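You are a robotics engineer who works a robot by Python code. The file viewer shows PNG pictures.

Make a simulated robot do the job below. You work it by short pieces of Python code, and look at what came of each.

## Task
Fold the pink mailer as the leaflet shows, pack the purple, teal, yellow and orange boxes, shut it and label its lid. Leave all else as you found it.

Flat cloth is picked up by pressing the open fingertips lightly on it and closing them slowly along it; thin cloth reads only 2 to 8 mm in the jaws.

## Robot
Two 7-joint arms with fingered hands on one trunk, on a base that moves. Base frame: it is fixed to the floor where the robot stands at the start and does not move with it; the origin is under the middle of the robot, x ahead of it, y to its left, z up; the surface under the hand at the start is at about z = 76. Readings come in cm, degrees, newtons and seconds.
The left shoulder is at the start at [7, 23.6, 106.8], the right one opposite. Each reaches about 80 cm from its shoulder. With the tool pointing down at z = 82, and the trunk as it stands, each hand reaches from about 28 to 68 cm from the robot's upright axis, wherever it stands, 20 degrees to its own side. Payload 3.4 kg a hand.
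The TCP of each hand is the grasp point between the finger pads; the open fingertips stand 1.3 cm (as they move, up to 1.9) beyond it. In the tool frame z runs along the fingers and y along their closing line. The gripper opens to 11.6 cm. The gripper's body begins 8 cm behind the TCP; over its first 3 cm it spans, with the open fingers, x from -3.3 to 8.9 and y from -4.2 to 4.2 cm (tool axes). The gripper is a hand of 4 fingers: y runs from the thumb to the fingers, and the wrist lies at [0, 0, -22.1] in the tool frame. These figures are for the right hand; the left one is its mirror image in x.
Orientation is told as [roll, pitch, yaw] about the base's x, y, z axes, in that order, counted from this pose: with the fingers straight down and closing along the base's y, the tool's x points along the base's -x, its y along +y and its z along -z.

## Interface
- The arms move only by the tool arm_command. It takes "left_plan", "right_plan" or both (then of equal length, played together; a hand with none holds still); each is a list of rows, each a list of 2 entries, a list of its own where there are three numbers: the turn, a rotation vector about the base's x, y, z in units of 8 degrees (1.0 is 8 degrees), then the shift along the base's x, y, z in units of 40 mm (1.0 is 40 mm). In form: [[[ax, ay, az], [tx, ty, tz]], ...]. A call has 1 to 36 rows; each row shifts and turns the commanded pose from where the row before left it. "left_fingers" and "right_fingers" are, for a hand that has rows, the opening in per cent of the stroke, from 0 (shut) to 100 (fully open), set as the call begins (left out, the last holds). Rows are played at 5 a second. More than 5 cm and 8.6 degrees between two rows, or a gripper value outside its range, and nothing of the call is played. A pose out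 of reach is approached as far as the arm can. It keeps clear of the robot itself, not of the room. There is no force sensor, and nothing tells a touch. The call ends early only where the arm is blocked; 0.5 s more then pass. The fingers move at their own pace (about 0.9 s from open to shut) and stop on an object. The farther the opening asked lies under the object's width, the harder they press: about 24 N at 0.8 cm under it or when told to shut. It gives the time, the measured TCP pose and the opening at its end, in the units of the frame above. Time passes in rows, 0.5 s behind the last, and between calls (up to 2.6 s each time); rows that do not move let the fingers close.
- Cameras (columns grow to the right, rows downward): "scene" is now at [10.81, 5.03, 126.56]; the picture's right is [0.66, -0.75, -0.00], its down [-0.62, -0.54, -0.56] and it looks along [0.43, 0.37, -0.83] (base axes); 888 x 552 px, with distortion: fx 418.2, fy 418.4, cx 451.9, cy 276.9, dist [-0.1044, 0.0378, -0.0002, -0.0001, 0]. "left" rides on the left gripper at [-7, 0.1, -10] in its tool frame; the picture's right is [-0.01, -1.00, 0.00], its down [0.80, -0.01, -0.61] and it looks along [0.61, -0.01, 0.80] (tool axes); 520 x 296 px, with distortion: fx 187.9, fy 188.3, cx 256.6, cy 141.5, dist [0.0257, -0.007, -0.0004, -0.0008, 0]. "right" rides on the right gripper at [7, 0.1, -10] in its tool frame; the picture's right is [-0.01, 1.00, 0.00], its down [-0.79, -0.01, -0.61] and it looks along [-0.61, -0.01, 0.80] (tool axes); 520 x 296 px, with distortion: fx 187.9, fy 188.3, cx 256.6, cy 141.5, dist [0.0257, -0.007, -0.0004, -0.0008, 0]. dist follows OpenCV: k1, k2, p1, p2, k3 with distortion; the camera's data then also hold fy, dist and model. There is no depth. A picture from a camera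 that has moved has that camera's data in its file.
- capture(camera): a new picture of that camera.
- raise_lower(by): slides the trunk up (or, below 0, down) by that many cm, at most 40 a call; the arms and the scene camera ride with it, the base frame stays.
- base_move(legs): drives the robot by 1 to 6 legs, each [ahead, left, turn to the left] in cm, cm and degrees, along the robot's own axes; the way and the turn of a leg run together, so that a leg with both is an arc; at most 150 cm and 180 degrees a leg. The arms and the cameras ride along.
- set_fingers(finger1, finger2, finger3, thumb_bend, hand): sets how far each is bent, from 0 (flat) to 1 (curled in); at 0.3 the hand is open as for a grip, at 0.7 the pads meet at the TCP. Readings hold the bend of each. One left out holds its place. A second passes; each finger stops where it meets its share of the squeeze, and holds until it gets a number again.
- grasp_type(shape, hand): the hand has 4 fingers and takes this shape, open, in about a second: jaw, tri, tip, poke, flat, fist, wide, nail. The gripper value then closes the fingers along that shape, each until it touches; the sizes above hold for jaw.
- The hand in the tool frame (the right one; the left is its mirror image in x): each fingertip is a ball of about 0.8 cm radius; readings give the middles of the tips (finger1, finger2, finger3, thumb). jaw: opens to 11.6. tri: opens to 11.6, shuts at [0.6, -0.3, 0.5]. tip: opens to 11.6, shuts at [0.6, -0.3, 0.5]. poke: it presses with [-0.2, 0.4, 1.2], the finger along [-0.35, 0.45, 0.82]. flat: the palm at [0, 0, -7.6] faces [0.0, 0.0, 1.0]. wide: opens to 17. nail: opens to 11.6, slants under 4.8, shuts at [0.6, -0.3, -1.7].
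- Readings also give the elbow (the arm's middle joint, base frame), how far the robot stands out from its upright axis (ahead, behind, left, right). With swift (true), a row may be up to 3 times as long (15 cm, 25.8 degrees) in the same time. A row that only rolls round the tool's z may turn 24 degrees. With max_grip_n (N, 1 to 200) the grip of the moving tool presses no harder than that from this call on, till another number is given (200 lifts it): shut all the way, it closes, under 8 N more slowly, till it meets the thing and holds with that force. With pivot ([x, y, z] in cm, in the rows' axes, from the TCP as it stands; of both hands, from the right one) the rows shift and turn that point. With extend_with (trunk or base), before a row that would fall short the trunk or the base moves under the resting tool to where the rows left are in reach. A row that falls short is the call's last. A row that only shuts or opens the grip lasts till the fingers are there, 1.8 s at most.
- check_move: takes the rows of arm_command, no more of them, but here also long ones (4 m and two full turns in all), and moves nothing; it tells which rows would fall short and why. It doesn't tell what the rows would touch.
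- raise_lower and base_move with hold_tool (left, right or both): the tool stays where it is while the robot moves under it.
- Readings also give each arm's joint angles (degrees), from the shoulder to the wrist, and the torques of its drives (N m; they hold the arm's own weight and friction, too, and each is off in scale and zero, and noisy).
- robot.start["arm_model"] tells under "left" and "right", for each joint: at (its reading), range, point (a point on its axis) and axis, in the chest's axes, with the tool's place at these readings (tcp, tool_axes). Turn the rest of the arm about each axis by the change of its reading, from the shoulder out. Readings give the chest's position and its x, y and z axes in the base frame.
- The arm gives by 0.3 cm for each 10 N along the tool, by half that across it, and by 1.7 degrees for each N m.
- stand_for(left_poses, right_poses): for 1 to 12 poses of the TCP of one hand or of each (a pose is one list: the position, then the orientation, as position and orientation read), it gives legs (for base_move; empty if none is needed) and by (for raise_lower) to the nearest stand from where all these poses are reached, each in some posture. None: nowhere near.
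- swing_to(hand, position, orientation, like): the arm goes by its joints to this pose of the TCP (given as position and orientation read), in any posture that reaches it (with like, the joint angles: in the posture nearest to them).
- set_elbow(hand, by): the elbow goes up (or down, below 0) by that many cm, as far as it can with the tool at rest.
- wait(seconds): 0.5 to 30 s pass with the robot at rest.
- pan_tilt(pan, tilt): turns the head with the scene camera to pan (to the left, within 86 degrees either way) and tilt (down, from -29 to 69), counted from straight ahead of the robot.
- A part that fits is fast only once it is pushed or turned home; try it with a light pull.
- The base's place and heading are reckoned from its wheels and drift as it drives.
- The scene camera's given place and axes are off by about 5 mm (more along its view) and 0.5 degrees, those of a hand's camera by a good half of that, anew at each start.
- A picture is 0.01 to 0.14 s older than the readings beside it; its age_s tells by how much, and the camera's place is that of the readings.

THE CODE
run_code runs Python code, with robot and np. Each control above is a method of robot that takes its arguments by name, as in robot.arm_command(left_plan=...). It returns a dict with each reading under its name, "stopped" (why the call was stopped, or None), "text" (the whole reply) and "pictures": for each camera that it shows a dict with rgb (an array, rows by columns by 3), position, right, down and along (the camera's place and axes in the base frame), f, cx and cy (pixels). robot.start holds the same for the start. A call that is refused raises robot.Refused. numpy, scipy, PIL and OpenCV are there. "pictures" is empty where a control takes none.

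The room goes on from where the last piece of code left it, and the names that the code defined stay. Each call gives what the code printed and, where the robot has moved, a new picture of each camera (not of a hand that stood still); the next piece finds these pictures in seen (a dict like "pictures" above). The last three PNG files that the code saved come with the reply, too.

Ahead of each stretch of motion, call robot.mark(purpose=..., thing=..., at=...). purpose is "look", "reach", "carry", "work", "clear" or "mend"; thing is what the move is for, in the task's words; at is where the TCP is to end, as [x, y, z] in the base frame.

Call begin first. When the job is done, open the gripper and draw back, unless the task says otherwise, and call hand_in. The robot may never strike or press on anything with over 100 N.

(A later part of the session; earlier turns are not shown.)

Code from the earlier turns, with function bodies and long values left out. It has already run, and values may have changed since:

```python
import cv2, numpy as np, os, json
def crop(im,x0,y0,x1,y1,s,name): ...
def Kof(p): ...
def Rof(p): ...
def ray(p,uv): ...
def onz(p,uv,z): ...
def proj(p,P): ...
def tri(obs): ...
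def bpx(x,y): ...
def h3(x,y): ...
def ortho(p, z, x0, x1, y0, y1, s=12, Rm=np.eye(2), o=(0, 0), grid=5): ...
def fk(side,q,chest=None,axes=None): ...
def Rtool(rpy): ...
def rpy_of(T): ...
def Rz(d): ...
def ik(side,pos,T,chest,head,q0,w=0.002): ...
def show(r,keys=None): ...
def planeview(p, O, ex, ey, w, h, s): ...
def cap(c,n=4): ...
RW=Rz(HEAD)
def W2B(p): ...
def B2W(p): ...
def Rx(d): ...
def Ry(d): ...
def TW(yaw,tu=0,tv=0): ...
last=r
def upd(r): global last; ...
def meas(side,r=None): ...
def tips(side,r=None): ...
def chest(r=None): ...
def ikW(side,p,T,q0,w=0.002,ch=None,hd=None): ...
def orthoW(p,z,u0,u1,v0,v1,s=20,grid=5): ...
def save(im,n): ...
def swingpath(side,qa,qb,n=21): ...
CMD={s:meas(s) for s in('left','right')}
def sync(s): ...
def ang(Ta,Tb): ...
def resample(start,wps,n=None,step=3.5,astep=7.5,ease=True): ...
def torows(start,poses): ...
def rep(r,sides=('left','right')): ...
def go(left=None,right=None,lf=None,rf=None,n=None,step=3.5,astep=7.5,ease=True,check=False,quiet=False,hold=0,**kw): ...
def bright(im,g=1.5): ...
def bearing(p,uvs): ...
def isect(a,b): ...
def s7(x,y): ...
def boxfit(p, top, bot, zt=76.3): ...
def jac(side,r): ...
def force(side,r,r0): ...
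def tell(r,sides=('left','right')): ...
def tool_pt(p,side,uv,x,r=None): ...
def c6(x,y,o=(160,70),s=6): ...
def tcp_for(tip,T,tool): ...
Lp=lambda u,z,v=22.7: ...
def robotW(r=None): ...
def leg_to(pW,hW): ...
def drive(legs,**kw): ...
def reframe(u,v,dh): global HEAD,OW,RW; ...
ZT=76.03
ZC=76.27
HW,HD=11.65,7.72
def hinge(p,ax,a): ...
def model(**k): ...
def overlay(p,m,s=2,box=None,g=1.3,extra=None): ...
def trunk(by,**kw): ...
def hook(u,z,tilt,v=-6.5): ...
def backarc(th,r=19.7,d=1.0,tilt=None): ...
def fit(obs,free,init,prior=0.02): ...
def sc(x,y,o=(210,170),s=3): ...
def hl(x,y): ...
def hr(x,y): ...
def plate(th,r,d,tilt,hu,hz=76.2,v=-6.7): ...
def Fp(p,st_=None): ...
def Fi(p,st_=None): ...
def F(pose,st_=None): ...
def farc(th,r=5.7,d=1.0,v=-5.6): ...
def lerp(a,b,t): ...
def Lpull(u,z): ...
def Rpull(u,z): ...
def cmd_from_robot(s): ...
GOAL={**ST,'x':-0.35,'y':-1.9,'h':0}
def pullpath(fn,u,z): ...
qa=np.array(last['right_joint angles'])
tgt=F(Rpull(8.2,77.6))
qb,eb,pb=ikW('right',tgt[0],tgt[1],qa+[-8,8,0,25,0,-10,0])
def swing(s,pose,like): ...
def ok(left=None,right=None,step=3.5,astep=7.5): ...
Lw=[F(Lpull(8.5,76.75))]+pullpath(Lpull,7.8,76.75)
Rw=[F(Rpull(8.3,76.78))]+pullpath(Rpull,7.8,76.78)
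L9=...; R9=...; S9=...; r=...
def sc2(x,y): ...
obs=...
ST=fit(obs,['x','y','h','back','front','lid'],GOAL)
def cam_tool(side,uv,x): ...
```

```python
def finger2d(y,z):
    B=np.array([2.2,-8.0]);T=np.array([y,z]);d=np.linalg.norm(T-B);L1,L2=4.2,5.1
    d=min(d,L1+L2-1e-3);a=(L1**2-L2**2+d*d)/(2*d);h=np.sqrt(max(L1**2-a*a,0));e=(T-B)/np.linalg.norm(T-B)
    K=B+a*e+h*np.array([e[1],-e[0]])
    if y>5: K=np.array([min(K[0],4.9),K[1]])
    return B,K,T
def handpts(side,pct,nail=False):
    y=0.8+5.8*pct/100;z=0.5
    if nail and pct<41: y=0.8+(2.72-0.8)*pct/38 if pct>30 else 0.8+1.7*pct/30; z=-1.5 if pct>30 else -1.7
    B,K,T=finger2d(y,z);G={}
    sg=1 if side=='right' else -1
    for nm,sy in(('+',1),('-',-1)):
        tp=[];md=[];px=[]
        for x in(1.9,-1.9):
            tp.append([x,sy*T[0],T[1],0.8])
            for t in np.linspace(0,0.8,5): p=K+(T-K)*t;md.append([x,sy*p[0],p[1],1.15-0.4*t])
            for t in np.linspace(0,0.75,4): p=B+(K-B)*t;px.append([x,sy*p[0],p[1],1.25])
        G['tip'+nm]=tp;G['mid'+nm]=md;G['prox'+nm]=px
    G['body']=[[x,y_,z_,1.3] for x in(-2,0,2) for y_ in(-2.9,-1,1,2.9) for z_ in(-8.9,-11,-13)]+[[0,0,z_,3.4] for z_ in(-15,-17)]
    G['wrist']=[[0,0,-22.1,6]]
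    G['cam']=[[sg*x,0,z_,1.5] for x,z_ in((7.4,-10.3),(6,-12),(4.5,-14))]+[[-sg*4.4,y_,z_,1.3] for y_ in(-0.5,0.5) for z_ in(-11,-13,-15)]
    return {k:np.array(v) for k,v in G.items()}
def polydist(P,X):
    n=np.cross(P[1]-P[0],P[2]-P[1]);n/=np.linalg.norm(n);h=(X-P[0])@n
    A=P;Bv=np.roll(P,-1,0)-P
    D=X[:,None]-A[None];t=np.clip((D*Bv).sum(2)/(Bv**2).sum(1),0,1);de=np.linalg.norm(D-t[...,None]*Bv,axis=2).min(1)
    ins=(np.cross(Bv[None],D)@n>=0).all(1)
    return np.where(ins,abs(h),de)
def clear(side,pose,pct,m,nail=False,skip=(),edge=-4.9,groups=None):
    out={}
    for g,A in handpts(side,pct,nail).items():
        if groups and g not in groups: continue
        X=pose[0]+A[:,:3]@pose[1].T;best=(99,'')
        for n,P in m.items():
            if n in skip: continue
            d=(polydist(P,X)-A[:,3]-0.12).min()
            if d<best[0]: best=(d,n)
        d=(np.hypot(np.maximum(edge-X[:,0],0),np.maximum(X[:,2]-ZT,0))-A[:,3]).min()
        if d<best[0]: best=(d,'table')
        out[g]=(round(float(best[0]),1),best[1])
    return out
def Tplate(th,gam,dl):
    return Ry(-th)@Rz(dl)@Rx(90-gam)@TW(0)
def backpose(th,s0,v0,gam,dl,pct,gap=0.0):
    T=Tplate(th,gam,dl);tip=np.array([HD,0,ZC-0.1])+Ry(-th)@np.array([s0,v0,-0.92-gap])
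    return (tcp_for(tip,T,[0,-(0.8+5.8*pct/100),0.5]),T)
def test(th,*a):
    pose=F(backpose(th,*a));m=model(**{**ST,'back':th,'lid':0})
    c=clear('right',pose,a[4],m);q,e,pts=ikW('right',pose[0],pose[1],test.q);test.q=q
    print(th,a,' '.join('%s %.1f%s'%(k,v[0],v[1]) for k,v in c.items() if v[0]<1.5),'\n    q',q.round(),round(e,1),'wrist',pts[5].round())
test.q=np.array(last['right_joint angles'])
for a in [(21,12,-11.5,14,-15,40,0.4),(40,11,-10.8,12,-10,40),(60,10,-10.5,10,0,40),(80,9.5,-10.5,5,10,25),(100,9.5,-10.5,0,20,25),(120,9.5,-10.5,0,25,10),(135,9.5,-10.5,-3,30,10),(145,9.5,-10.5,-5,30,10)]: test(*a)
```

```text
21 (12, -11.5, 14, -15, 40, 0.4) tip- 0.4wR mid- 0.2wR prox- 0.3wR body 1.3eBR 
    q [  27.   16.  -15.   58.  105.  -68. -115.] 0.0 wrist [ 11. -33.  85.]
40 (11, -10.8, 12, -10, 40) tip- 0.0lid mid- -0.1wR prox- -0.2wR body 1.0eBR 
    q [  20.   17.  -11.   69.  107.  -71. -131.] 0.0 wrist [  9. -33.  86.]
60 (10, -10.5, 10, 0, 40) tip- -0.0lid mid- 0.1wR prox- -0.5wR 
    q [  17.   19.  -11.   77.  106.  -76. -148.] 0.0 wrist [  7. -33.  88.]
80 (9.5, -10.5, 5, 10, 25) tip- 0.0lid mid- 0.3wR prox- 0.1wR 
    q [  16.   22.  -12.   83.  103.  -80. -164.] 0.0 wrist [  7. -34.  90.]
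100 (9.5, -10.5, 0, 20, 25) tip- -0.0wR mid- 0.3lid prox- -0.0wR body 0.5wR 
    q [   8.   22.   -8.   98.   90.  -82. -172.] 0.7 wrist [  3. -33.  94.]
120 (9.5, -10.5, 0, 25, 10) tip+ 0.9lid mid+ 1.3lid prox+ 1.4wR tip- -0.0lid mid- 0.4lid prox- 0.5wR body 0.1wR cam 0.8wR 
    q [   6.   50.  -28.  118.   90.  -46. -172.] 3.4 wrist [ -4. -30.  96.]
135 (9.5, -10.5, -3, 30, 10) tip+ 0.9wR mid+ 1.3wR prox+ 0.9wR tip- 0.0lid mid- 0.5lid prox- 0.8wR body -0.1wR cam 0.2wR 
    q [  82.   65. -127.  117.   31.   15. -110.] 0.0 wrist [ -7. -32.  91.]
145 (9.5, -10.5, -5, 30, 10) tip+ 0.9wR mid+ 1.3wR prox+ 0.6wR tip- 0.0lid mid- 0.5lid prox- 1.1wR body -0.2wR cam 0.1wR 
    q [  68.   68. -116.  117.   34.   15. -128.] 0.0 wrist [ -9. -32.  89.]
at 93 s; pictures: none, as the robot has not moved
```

```python
def backpose(th,s0,v0,gam,dl,pct,gap=0.0):
    T=Tplate(th,gam,dl)@Rz(180);tip=np.array([HD,0,ZC-0.1])+Ry(-th)@np.array([s0,v0,-0.92-gap])
    return (tcp_for(tip,T,[0,(0.8+5.8*pct/100),0.5]),T)
test.q=np.array([27,16,-15,58,105,-68,65.])
for a in [(21,12,-11.5,14,-12,40,0.4),(40,11,-10.8,10,-8,40),(60,10,-10.5,6,-3,40),(80,9.5,-10.5,3,0,25),(100,9.5,-10.5,0,3,25),(120,9.5,-10.5,-4,6,10),(135,9.5,-10.5,-7,8,10),(143,9.5,-10.5,-9,10,10)]: test(*a)
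for u,v,pct in[(-1.5,21.8,50),(-1.5,21.5,45),(0,22,45)]:
    pose=F((np.array([u,v,77.6]),TW(180)))
    for th in(90,105,120,135,143):
        c=clear('left',pose,pct,model(**{**ST,'back':th,'lid':0}),skip=('oL','iL','base'))
        print(u,v,pct,th,{k:v_ for k,v_ in c.items() if v_[0]<1.5 and v_[1]!='table'})
```

```text
21 (12, -11.5, 14, -12, 40, 0.4) tip+ 0.4wR mid+ 0.2wR prox+ 0.2wR 
    q [ 30.  16. -16.  55. 105. -71.  64.] 0.0 wrist [ 12. -33.  86.]
40 (11, -10.8, 10, -8, 40) tip+ -0.0lid mid+ 0.1wR prox+ -0.2wR body 1.2eBR 
    q [ 23.  16. -12.  65. 108. -75.  47.] 0.0 wrist [ 10. -34.  86.]
60 (10, -10.5, 6, -3, 40) tip+ -0.0lid mid+ 0.1wR prox+ -0.0wR body 0.9eBR 
    q [ 19.  17. -10.  71. 109. -80.  28.] 0.0 wrist [  8. -34.  86.]
80 (9.5, -10.5, 3, 0, 25) tip+ 0.0lid mid+ 0.3wR prox+ 0.5eBR body 1.1eBR 
    q [ 16.  18.  -9.  75. 109. -84.   8.] 0.0 wrist [  7. -34.  86.]
100 (9.5, -10.5, 0, 3, 25) tip+ 0.0lid mid+ 0.3wR prox+ 0.9wR 
    q [ 10.  19.  -7.  82. 107. -86.  -9.] 0.0 wrist [  4. -34.  86.]
120 (9.5, -10.5, -4, 6, 10) tip+ -0.0lid mid+ 0.5wR tip- 0.9lid mid- 1.3wR 
    q [  6.  20.  -7.  88. 103. -86. -27.] 0.0 wrist [  3. -34.  87.]
135 (9.5, -10.5, -7, 8, 10) tip+ 0.0lid mid+ 0.5wR tip- 0.9wR mid- 1.2wR prox- 1.4wR 
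    q [  1.  21.  -6.  93. 100. -84. -41.] 0.0 wrist [  0. -34.  87.]
143 (9.5, -10.5, -9, 10, 10) tip+ 0.0lid mid+ 0.6wR tip- 0.9wR mid- 1.2wR prox- 1.2wR 
    q [ -3.  21.  -5.  97.  97. -82. -48.] 0.0 wrist [ -1. -34.  87.]
-1.5 21.8 50 90 {}
-1.5 21.8 50 105 {}
-1.5 21.8 50 120 {'body': (0.7, 'wL')}
-1.5 21.8 50 135 {'prox+': (1.4, 'wL'), 'body': (0.8, 'wL')}
-1.5 21.8 50 143 {'mid+': (1.0, 'wL'), 'prox+': (0.6, 'wL'), 'body': (1.2, 'wL')}
-1.5 21.5 45 90 {}
-1.5 21.5 45 105 {}
-1.5 21.5 45 120 {'body': (0.4, 'wL')}
-1.5 21.5 45 135 {'mid+': (1.2, 'wL'), 'prox+': (1.2, 'wL'), 'body': (0.5, 'wL')}
-1.5 21.5 45 143 {'mid+': (0.9, 'wL'), 'prox+': (0.3, 'wL'), 'body': (0.9, 'wL')}
0 22 45 90 {}
0 22 45 105 {}
0 22 45 120 {'body': (0.9, 'wL')}
0 22 45 135 {'mid+': (0.4, 'eBL'), 'body': (0.9, 'wL')}
0 22 45 143 {'mid+': (0.0, 'eBL'), 'prox+': (0.9, 'wL')}
at 93 s; pictures: none, as the robot has not moved
```

```python
def pathclear(side,wps,pct,m,nail=False,skip=(),n=30):
    worst={}
    for p in resample(CMD[side],wps,n,ease=False):
        for g,v in clear(side,p,pct,m,nail,skip).items():
            if g not in worst or v[0]<worst[g][0]: worst[g]=v
    return {k:v for k,v in worst.items() if v[0]<1.5}
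robot.mark(purpose='reach',thing='back wall of the pink mailer',at=W2B(F(backpose(21,12,-11.5,14,-12,42,0.6))[0]).round(1).tolist())
hold=lambda z: F((np.array([-0.8,21.9,z]),TW(180)))
r=go([([5.5,20.8,79],TW(181)),hold(79),hold(78.3)],[([6.5,-25,80],TW(-8)),([8,-25,84],TW(-35,0,8))],lf=50,quiet=True);r0=r
r=upd(robot.grasp_type(shape='jaw',hand='right'))
Rw=[([12,-24,85],TW(-115,0,38)),F(backpose(21,12,-19.5,16,-12,42,0.6))]
print(pathclear('right',Rw,42,model(**ST)),pathclear('right',Rw[:1],100,model(**ST)),ok(None,Rw+[F(backpose(21,12,-11.5,14,-12,42,0.6))]))
```

```text
{'mid+': (1.0, 'table')} {} True
at 96 s; pictures: scene, right, left
```

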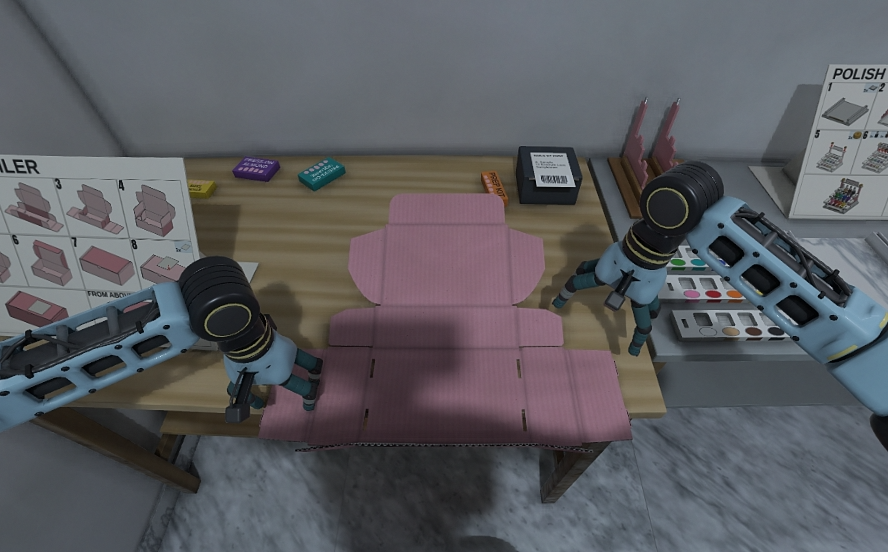

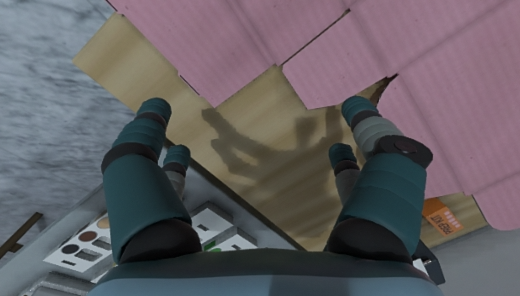

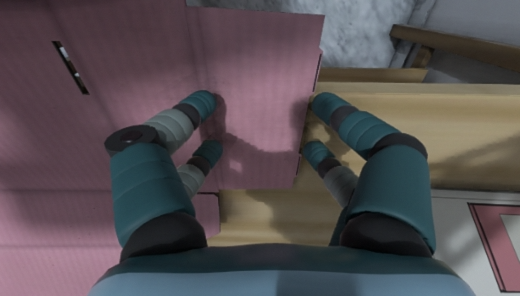

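```python
S9=cap('scene');L9=cap('left');R9=cap('right')
obs=[(S9,'iL',1,(260,438.5)),(S9,'iR',1,(631.5,440)),(S9,'lid',2,(508,224.3)),(S9,'lid',1,(386,224)),(S9,'base',3,(374,346.5)),(S9,'base',2,(521,346)),(L9,'iL',1,(323.5,15)),(L9,'iL',2,(294,190)),(R9,'iR',2,(215,108))]
ST=fit(obs,['x','y','h','lid'],ST)
Rw=[([12,-25,85],TW(-115,0,38)),F(backpose(21,12,-19.5,16,-12,42,0.6))]
r=go([hold(78.3)],Rw,rf=42,quiet=True);r0=r
r=go([hold(76.75)],None,n=3,quiet=True);tell(r);print(Fi(tips('left')))
S9=cap('scene');L9=cap('left');R9=cap('right');m=model(**ST)
save(overlay(S9,m,3,(210,150,660,530)),'a.png')
save(np.vstack([overlay(L9,m),overlay(R9,m)]),'b.png')
```

```text
{'x': -1.0, 'tip': 0, 'back': 22.6, 'y': -2.3, 'h': 0.9, 'lid': -5.3, 'front': 72.6, 'eFL': -9.5, 'eFR': -6.1} res [1.2 1.5 1.1 1.1 1.6 3.  2.1 5.2 4. ]
left cmd [-2.14 19.58 76.75] at [-2.21 19.53 77.55] tips z [77.14 77.13 77.15 77.1 ] tool [[3.73, 0.41], [3.66, 0.42], [-3.7, 0.4], [-3.73, 0.45]] F [  3.06  -0.39 -20.63]
right cmd [ 17.68 -21.11  82.11] at [ 17.62 -21.23  82.22] tips z [79.87 78.54 84.37 85.74] tool [[3.18, 0.58], [3.18, 0.56], [-3.19, 0.54], [-3.21, 0.51]] F [0.08 0.31 0.45]
[[-2.69 18.11 77.14]
 [ 1.06 18.19 77.13]
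 [ 1.   25.55 77.15]
 [-2.7  25.57 77.1 ]]
at 103 s; pictures: scene, right, left, a.png, b.png
```

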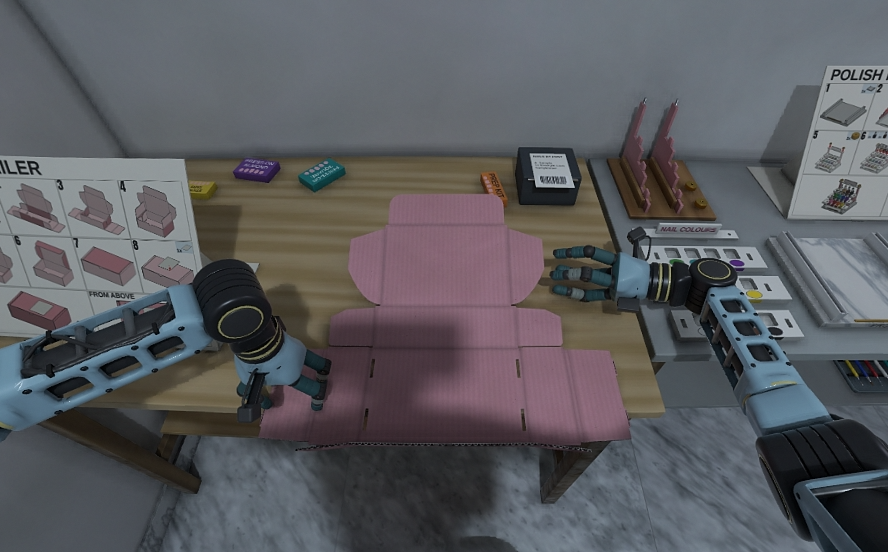

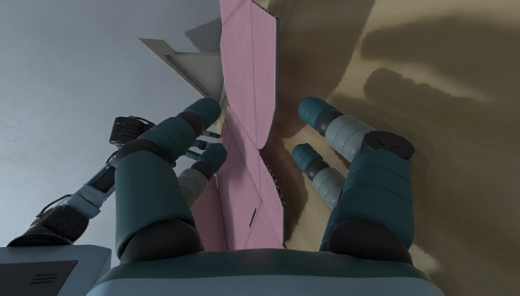

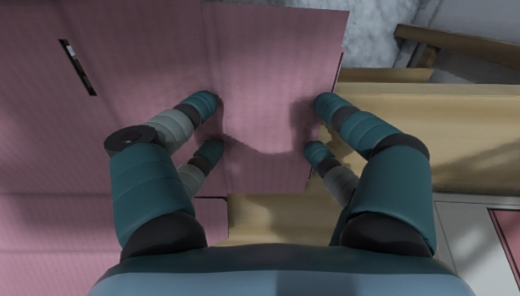

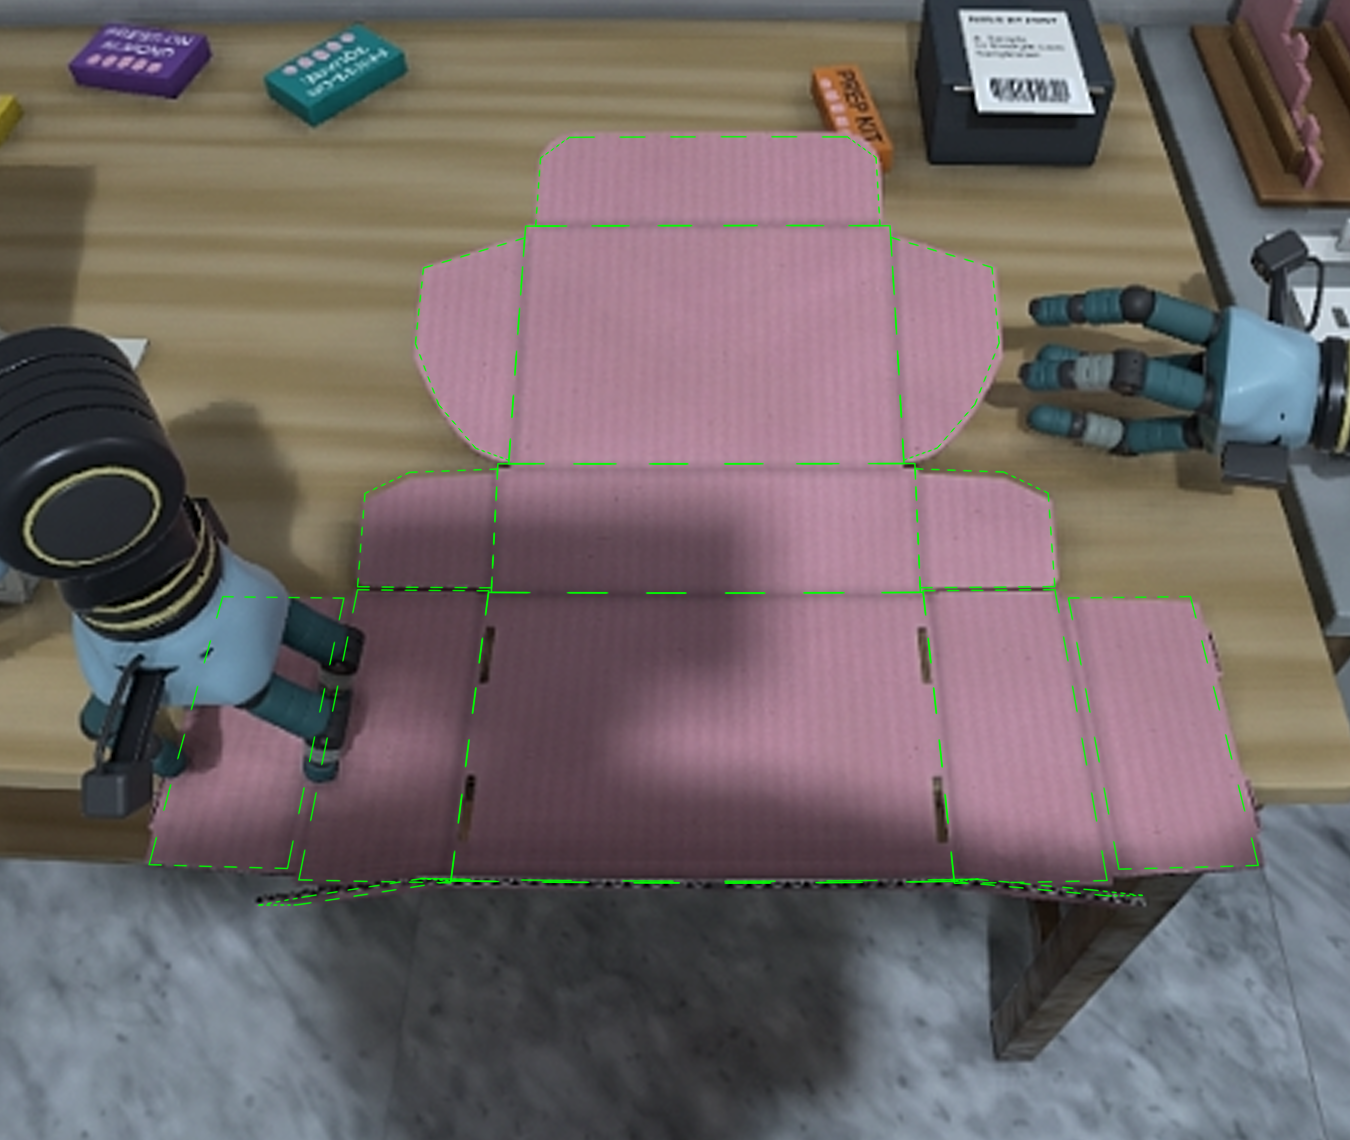

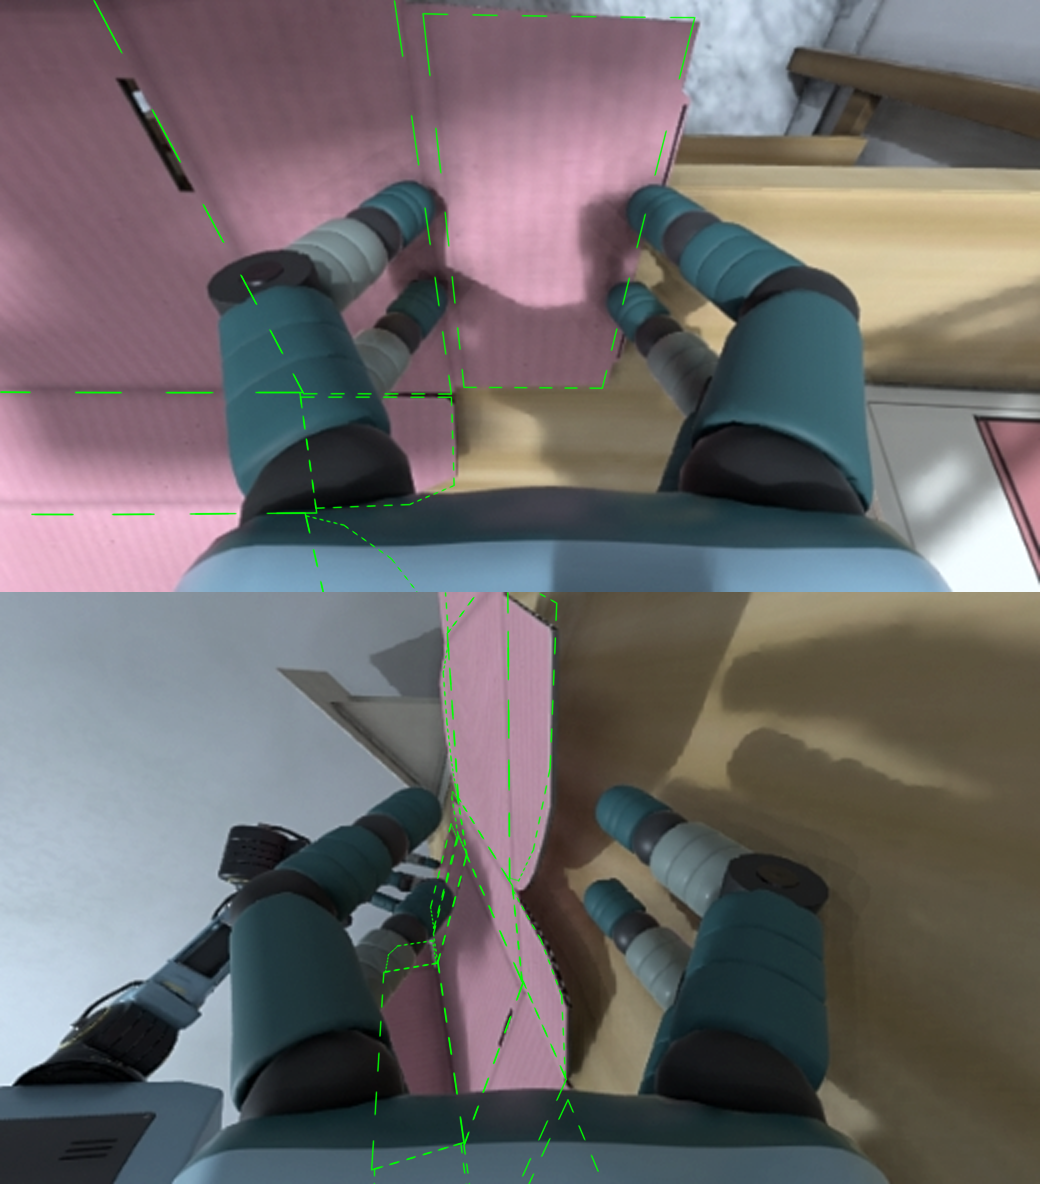

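```python
ins=[F(backpose(21,12,-11.5,14,-12,42,0.6))]
arc1=[F(backpose(*a)) for a in [(30,11.5,-11,12,-10,42),(40,11,-10.8,10,-8,42),(50,10.5,-10.6,8,-5,42),(60,10,-10.5,6,-3,42),(70,9.7,-10.5,4.5,-1,42),(80,9.5,-10.5,3,0,42)]]
if ok(None,ins+arc1):
    r=go(None,ins,step=2,quiet=True)
    robot.mark(purpose='work',thing='back wall of the pink mailer',at=W2B(arc1[-1][0]).round(1).tolist())
    r=go(None,arc1,step=1.5,astep=6,quiet=True);tell(r)
    S9=cap('scene');L9=cap('left');R9=cap('right');m=model(**{**ST,'back':80,'lid':0})
    save(overlay(S9,m,3,(210,150,660,530)),'a.png')
    save(np.vstack([overlay(L9,m),overlay(R9,m)]),'b.png')
```

```text
left cmd [-2.14 19.58 76.75] at [-2.05 19.4  77.71] tips z [77.22 77.23 77.31 77.18] tool [[3.67, 0.49], [3.7, 0.48], [-3.7, 0.4], [-3.72, 0.53]] F [  2.11   0.25 -23.05]
right cmd [  6.24 -13.02  85.93] at [  6.23 -13.16  86.03] tips z [87.37 83.64 84.67 88.46] tool [[3.18, 0.58], [3.18, 0.56], [-3.19, 0.54], [-3.21, 0.51]] F [-3.29  2.82 -1.04]
at 108 s; pictures: scene, right, a.png, b.png
```

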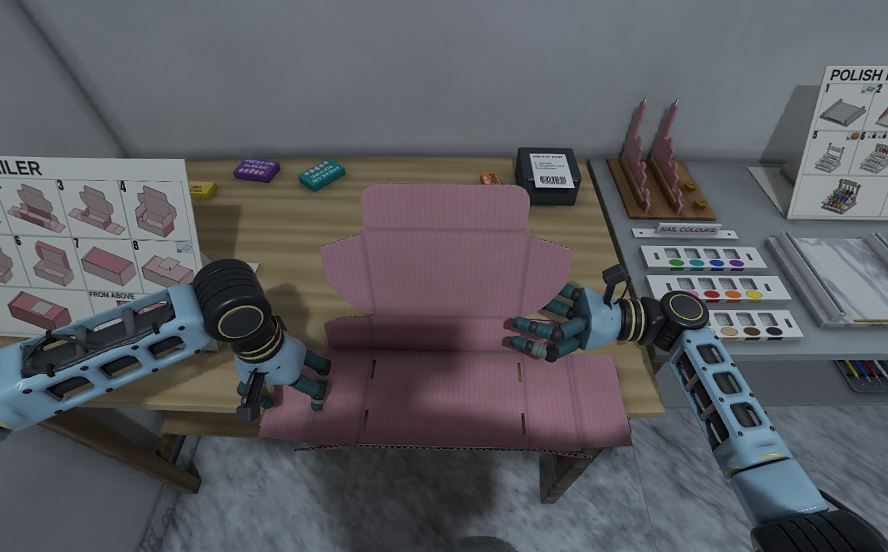

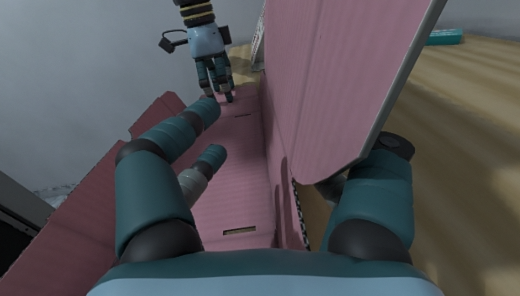

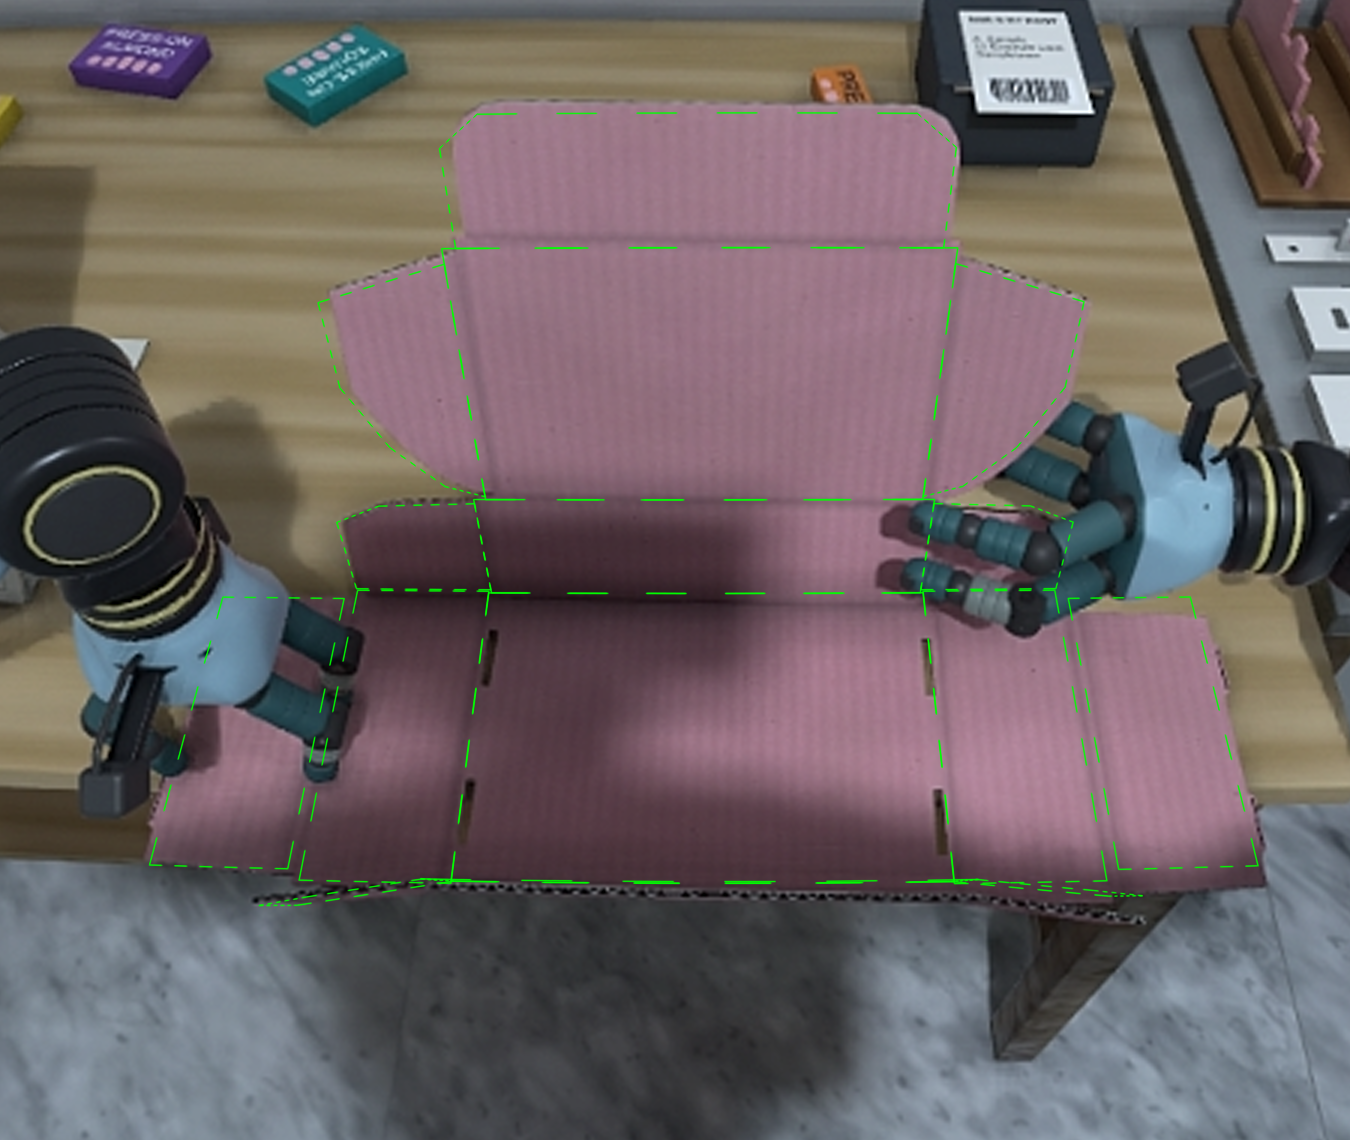

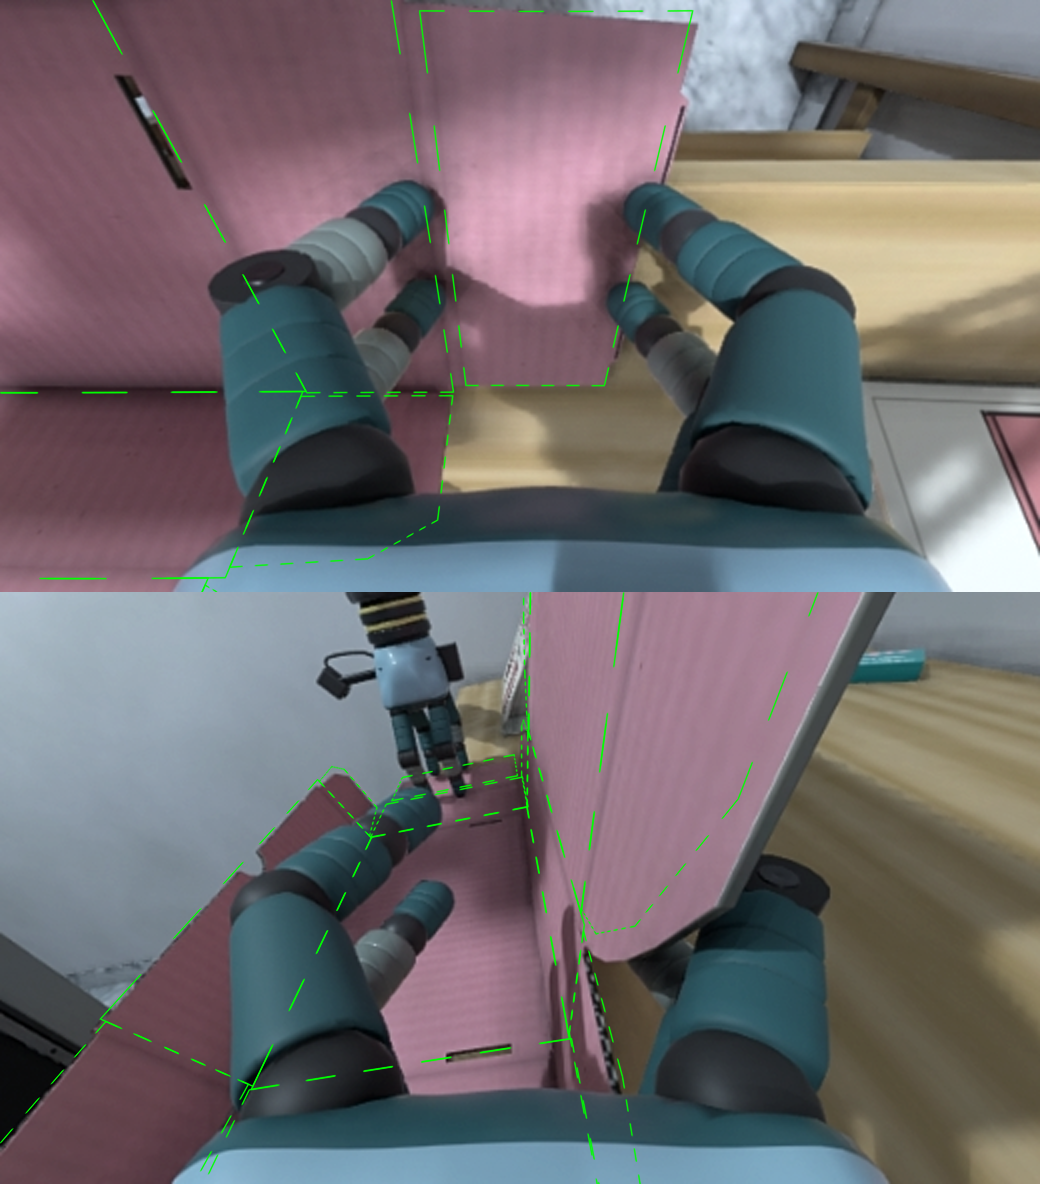

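```python
obs=[(S9,'iL',1,sc2(150,864)),(S9,'iR',1,sc2(1265,886)),(S9,'iR',2,sc2(1206,618)),(S9,'lid',1,sc2(452,240)),(S9,'lid',2,sc2(958,241)),(S9,'lid',0,sc2(491,497)),(S9,'lid',3,sc2(925,499)),(S9,'eBL',2,sc2(342,522)),(S9,'eFR',2,sc2(1143,918)),(L9,'iL',1,hl(697,24)),(L9,'iL',2,hl(612,385))]
ST=fit(obs,['x','y','h','back','lid'],{**ST,'back':78,'lid':0})
HP=CMD['left']
arc2=[F(backpose(*a)) for a in [(82,9.8,-10.5,3,0,25),(92,9.6,-10.5,1.5,2,25),(103,9.4,-10.5,0,3,25),(115,9.2,-10.5,-3,5,25)]]
for th,p in zip((92,103,115),arc2[1:]): print(th,{k:v for k,v in clear('left',meas('left'),50,model(**{**ST,'back':th}),skip=('oL','iL')).items() if v[0]<1.5 and v[1]!='table'})
r=go([(HP[0]-[0,0,0.45],HP[1])],arc2[:1],rf=25,n=3,quiet=True)
robot.mark(purpose='work',thing='back wall of the pink mailer',at=W2B(arc2[-1][0]).round(1).tolist())
r=go(None,arc2[1:],step=1.3,astep=6,quiet=True);tell(r)
S9=cap('scene');L9=cap('left');R9=cap('right');m=model(**{**ST,'back':115})
save(overlay(S9,m,3,(210,150,660,530)),'a.png')
save(np.vstack([overlay(L9,m),overlay(R9,m)]),'b.png')
```

```text
{'x': -1.4, 'tip': 0, 'back': 76.3, 'y': -2.3, 'h': -0.4, 'lid': 1.0, 'front': 72.6, 'eFL': -9.5, 'eFR': -6.1} res [1.4 2.2 3.2 1.3 1.1 0.5 1.6 1.7 1.3 1.8 5.8]
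92 {}
103 {}
115 {'body': (0.6, 'wL')}
left cmd [-2.14 19.58 76.3 ] at [-2.1  19.47 77.65] tips z [77.17 77.14 77.24 77.12] tool [[3.67, 0.49], [3.79, 0.52], [-3.7, 0.4], [-3.76, 0.52]] F [  2.12   2.44 -33.46]
right cmd [  1.15 -13.43  84.01] at [  1.2  -13.48  84.11] tips z [86.68 83.19 81.4  84.82] tool [[2.11, 0.46], [1.98, 0.56], [-2.32, 0.5], [-2.26, 0.51]] F [-3.43  1.33 -2.86]
at 111 s; pictures: scene, right, a.png, b.png
```

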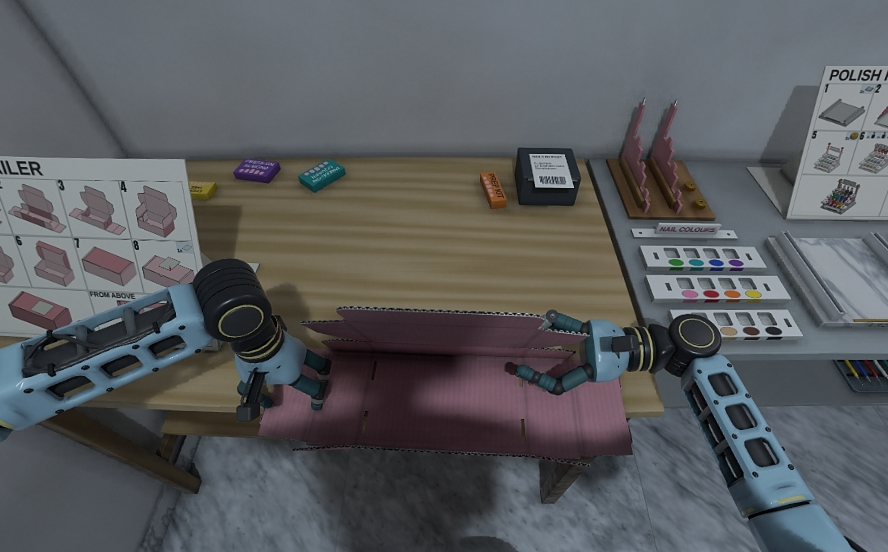

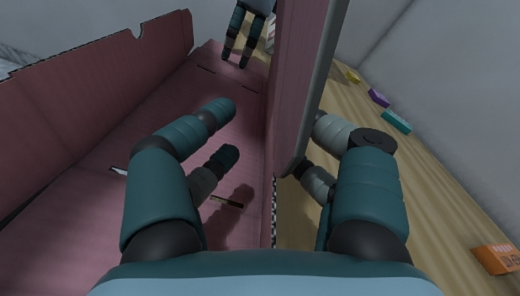

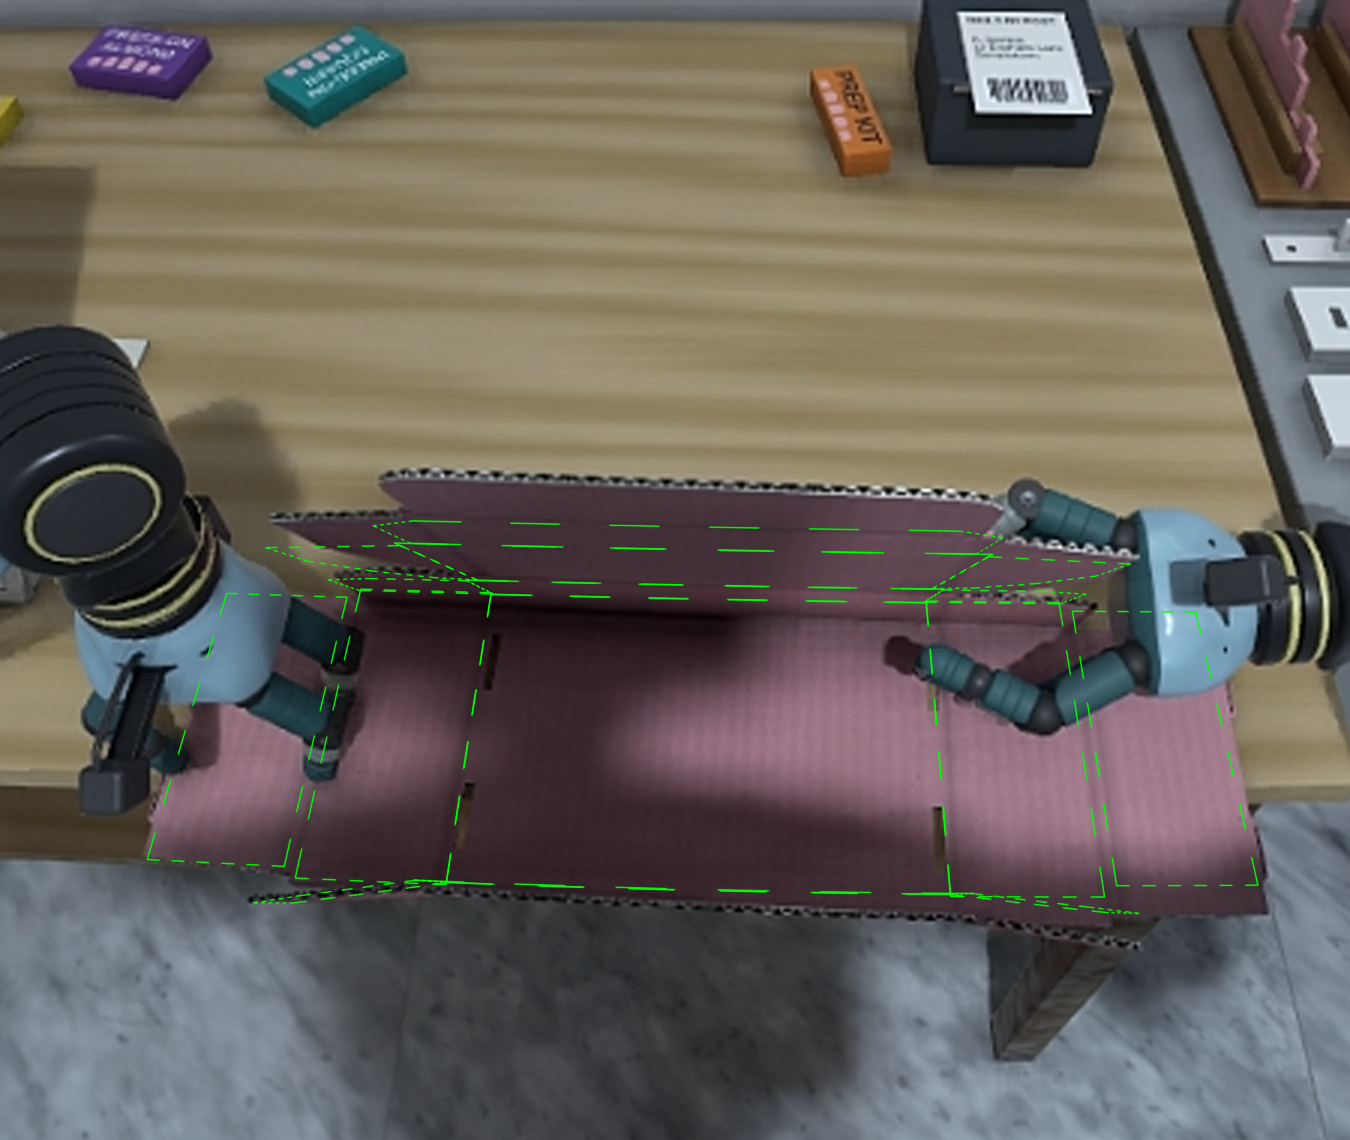

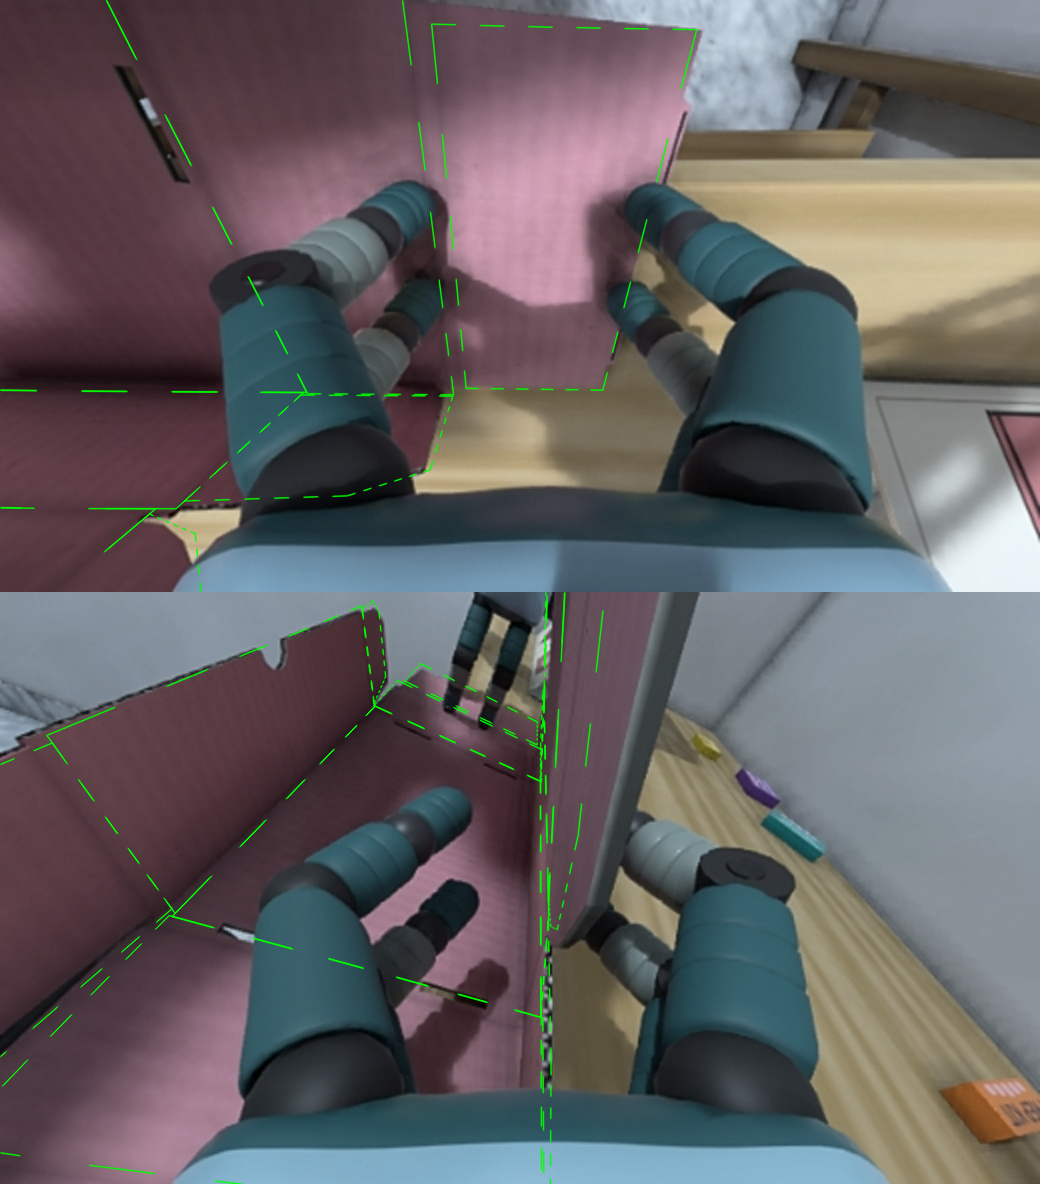

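```python
obs=[(S9,'iL',1,sc2(146,857)),(S9,'iR',1,sc2(1267,913)),(S9,'wL',4,sc2(272,518)),(S9,'wR',4,sc2(1137,555)),(S9,'eBL',2,sc2(334,578)),(S9,'eFR',2,sc2(1140,944)),(S9,'eFL',2,sc2(249,898)),(L9,'iL',1,hl(701,32)),(L9,'iL',2,hl(608,389)),(L9,'lid',0,hl(145,520))]
ST=fit(obs,['x','y','h','back','lid'],{**ST,'back':110,'lid':0})
arc3=[F(backpose(*a)) for a in [(115,9.3,-10.5,-3,5,10),(124,9.2,-10.5,-5,7,10),(133,9.1,-10.5,-7,8,10),(142,9.0,-10.5,-9,10,10)]]
for th,p in zip((115,124,133,142),arc3):
    m=model(**{**ST,'back':th})
    print(th,{k:v for k,v in clear('left',meas('left'),50,m,skip=('oL','iL')).items() if v[0]<1.2 and v[1]!='table'},{k:v for k,v in clear('right',p,10,m).items() if v[0]<1.5})
robot.mark(purpose='work',thing='back wall of the pink mailer',at=W2B(arc3[-1][0]).round(1).tolist())
r=go(None,arc3,rf=10,step=1.1,astep=5,quiet=True);tell(r)
S9=cap('scene');L9=cap('left');R9=cap('right');m=model(**{**ST,'back':140})
save(overlay(S9,m,3,(210,250,660,552)),'a.png')
save(np.vstack([overlay(L9,m),overlay(R9,m)]),'b.png')
```

```text
{'x': -2.1, 'tip': 0, 'back': 110.4, 'y': -2.3, 'h': -1.9, 'lid': 2.2, 'front': 72.6, 'eFL': -9.5, 'eFR': -6.1} res [0.6 2.1 0.8 0.9 1.5 1.1 2.6 0.3 5.4 0.7]
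115 {'body': (0.8, 'wL')} {'tip+': (0.0, 'lid'), 'mid+': (0.5, 'wR'), 'tip-': (0.8, 'lid'), 'mid-': (1.1, 'wR')}
124 {'body': (0.6, 'wL')} {'tip+': (0.0, 'lid'), 'mid+': (0.5, 'wR'), 'tip-': (0.8, 'lid'), 'mid-': (1.1, 'wR')}
133 {'mid+': (1.0, 'eBL'), 'body': (0.6, 'wL')} {'tip+': (0.0, 'lid'), 'mid+': (0.6, 'back'), 'tip-': (0.7, 'lid'), 'mid-': (1.1, 'wR'), 'prox-': (1.3, 'wR')}
142 {'mid+': (0.5, 'eBL'), 'prox+': (0.5, 'wL')} {'tip+': (0.0, 'back'), 'mid+': (0.6, 'back'), 'tip-': (0.7, 'lid'), 'mid-': (1.0, 'wR'), 'prox-': (1.1, 'wR')}
left cmd [-2.14 19.58 76.3 ] at [-2.11 19.48 77.64] tips z [77.13 77.11 77.26 77.11] tool [[3.67, 0.49], [3.79, 0.52], [-3.7, 0.4], [-3.69, 0.54]] F [  1.57   2.18 -33.08]
right cmd [ -2.17 -13.5   81.5 ] at [ -2.11 -13.55  81.86] tips z [83.67 81.66 80.36 82.38] tool [[0.95, 0.11], [1.35, 0.42], [-0.45, 0.01], [-0.81, 0.06]] F [ -7.55  -0.99 -11.82]
at 113 s; pictures: scene, right, a.png, b.png
```

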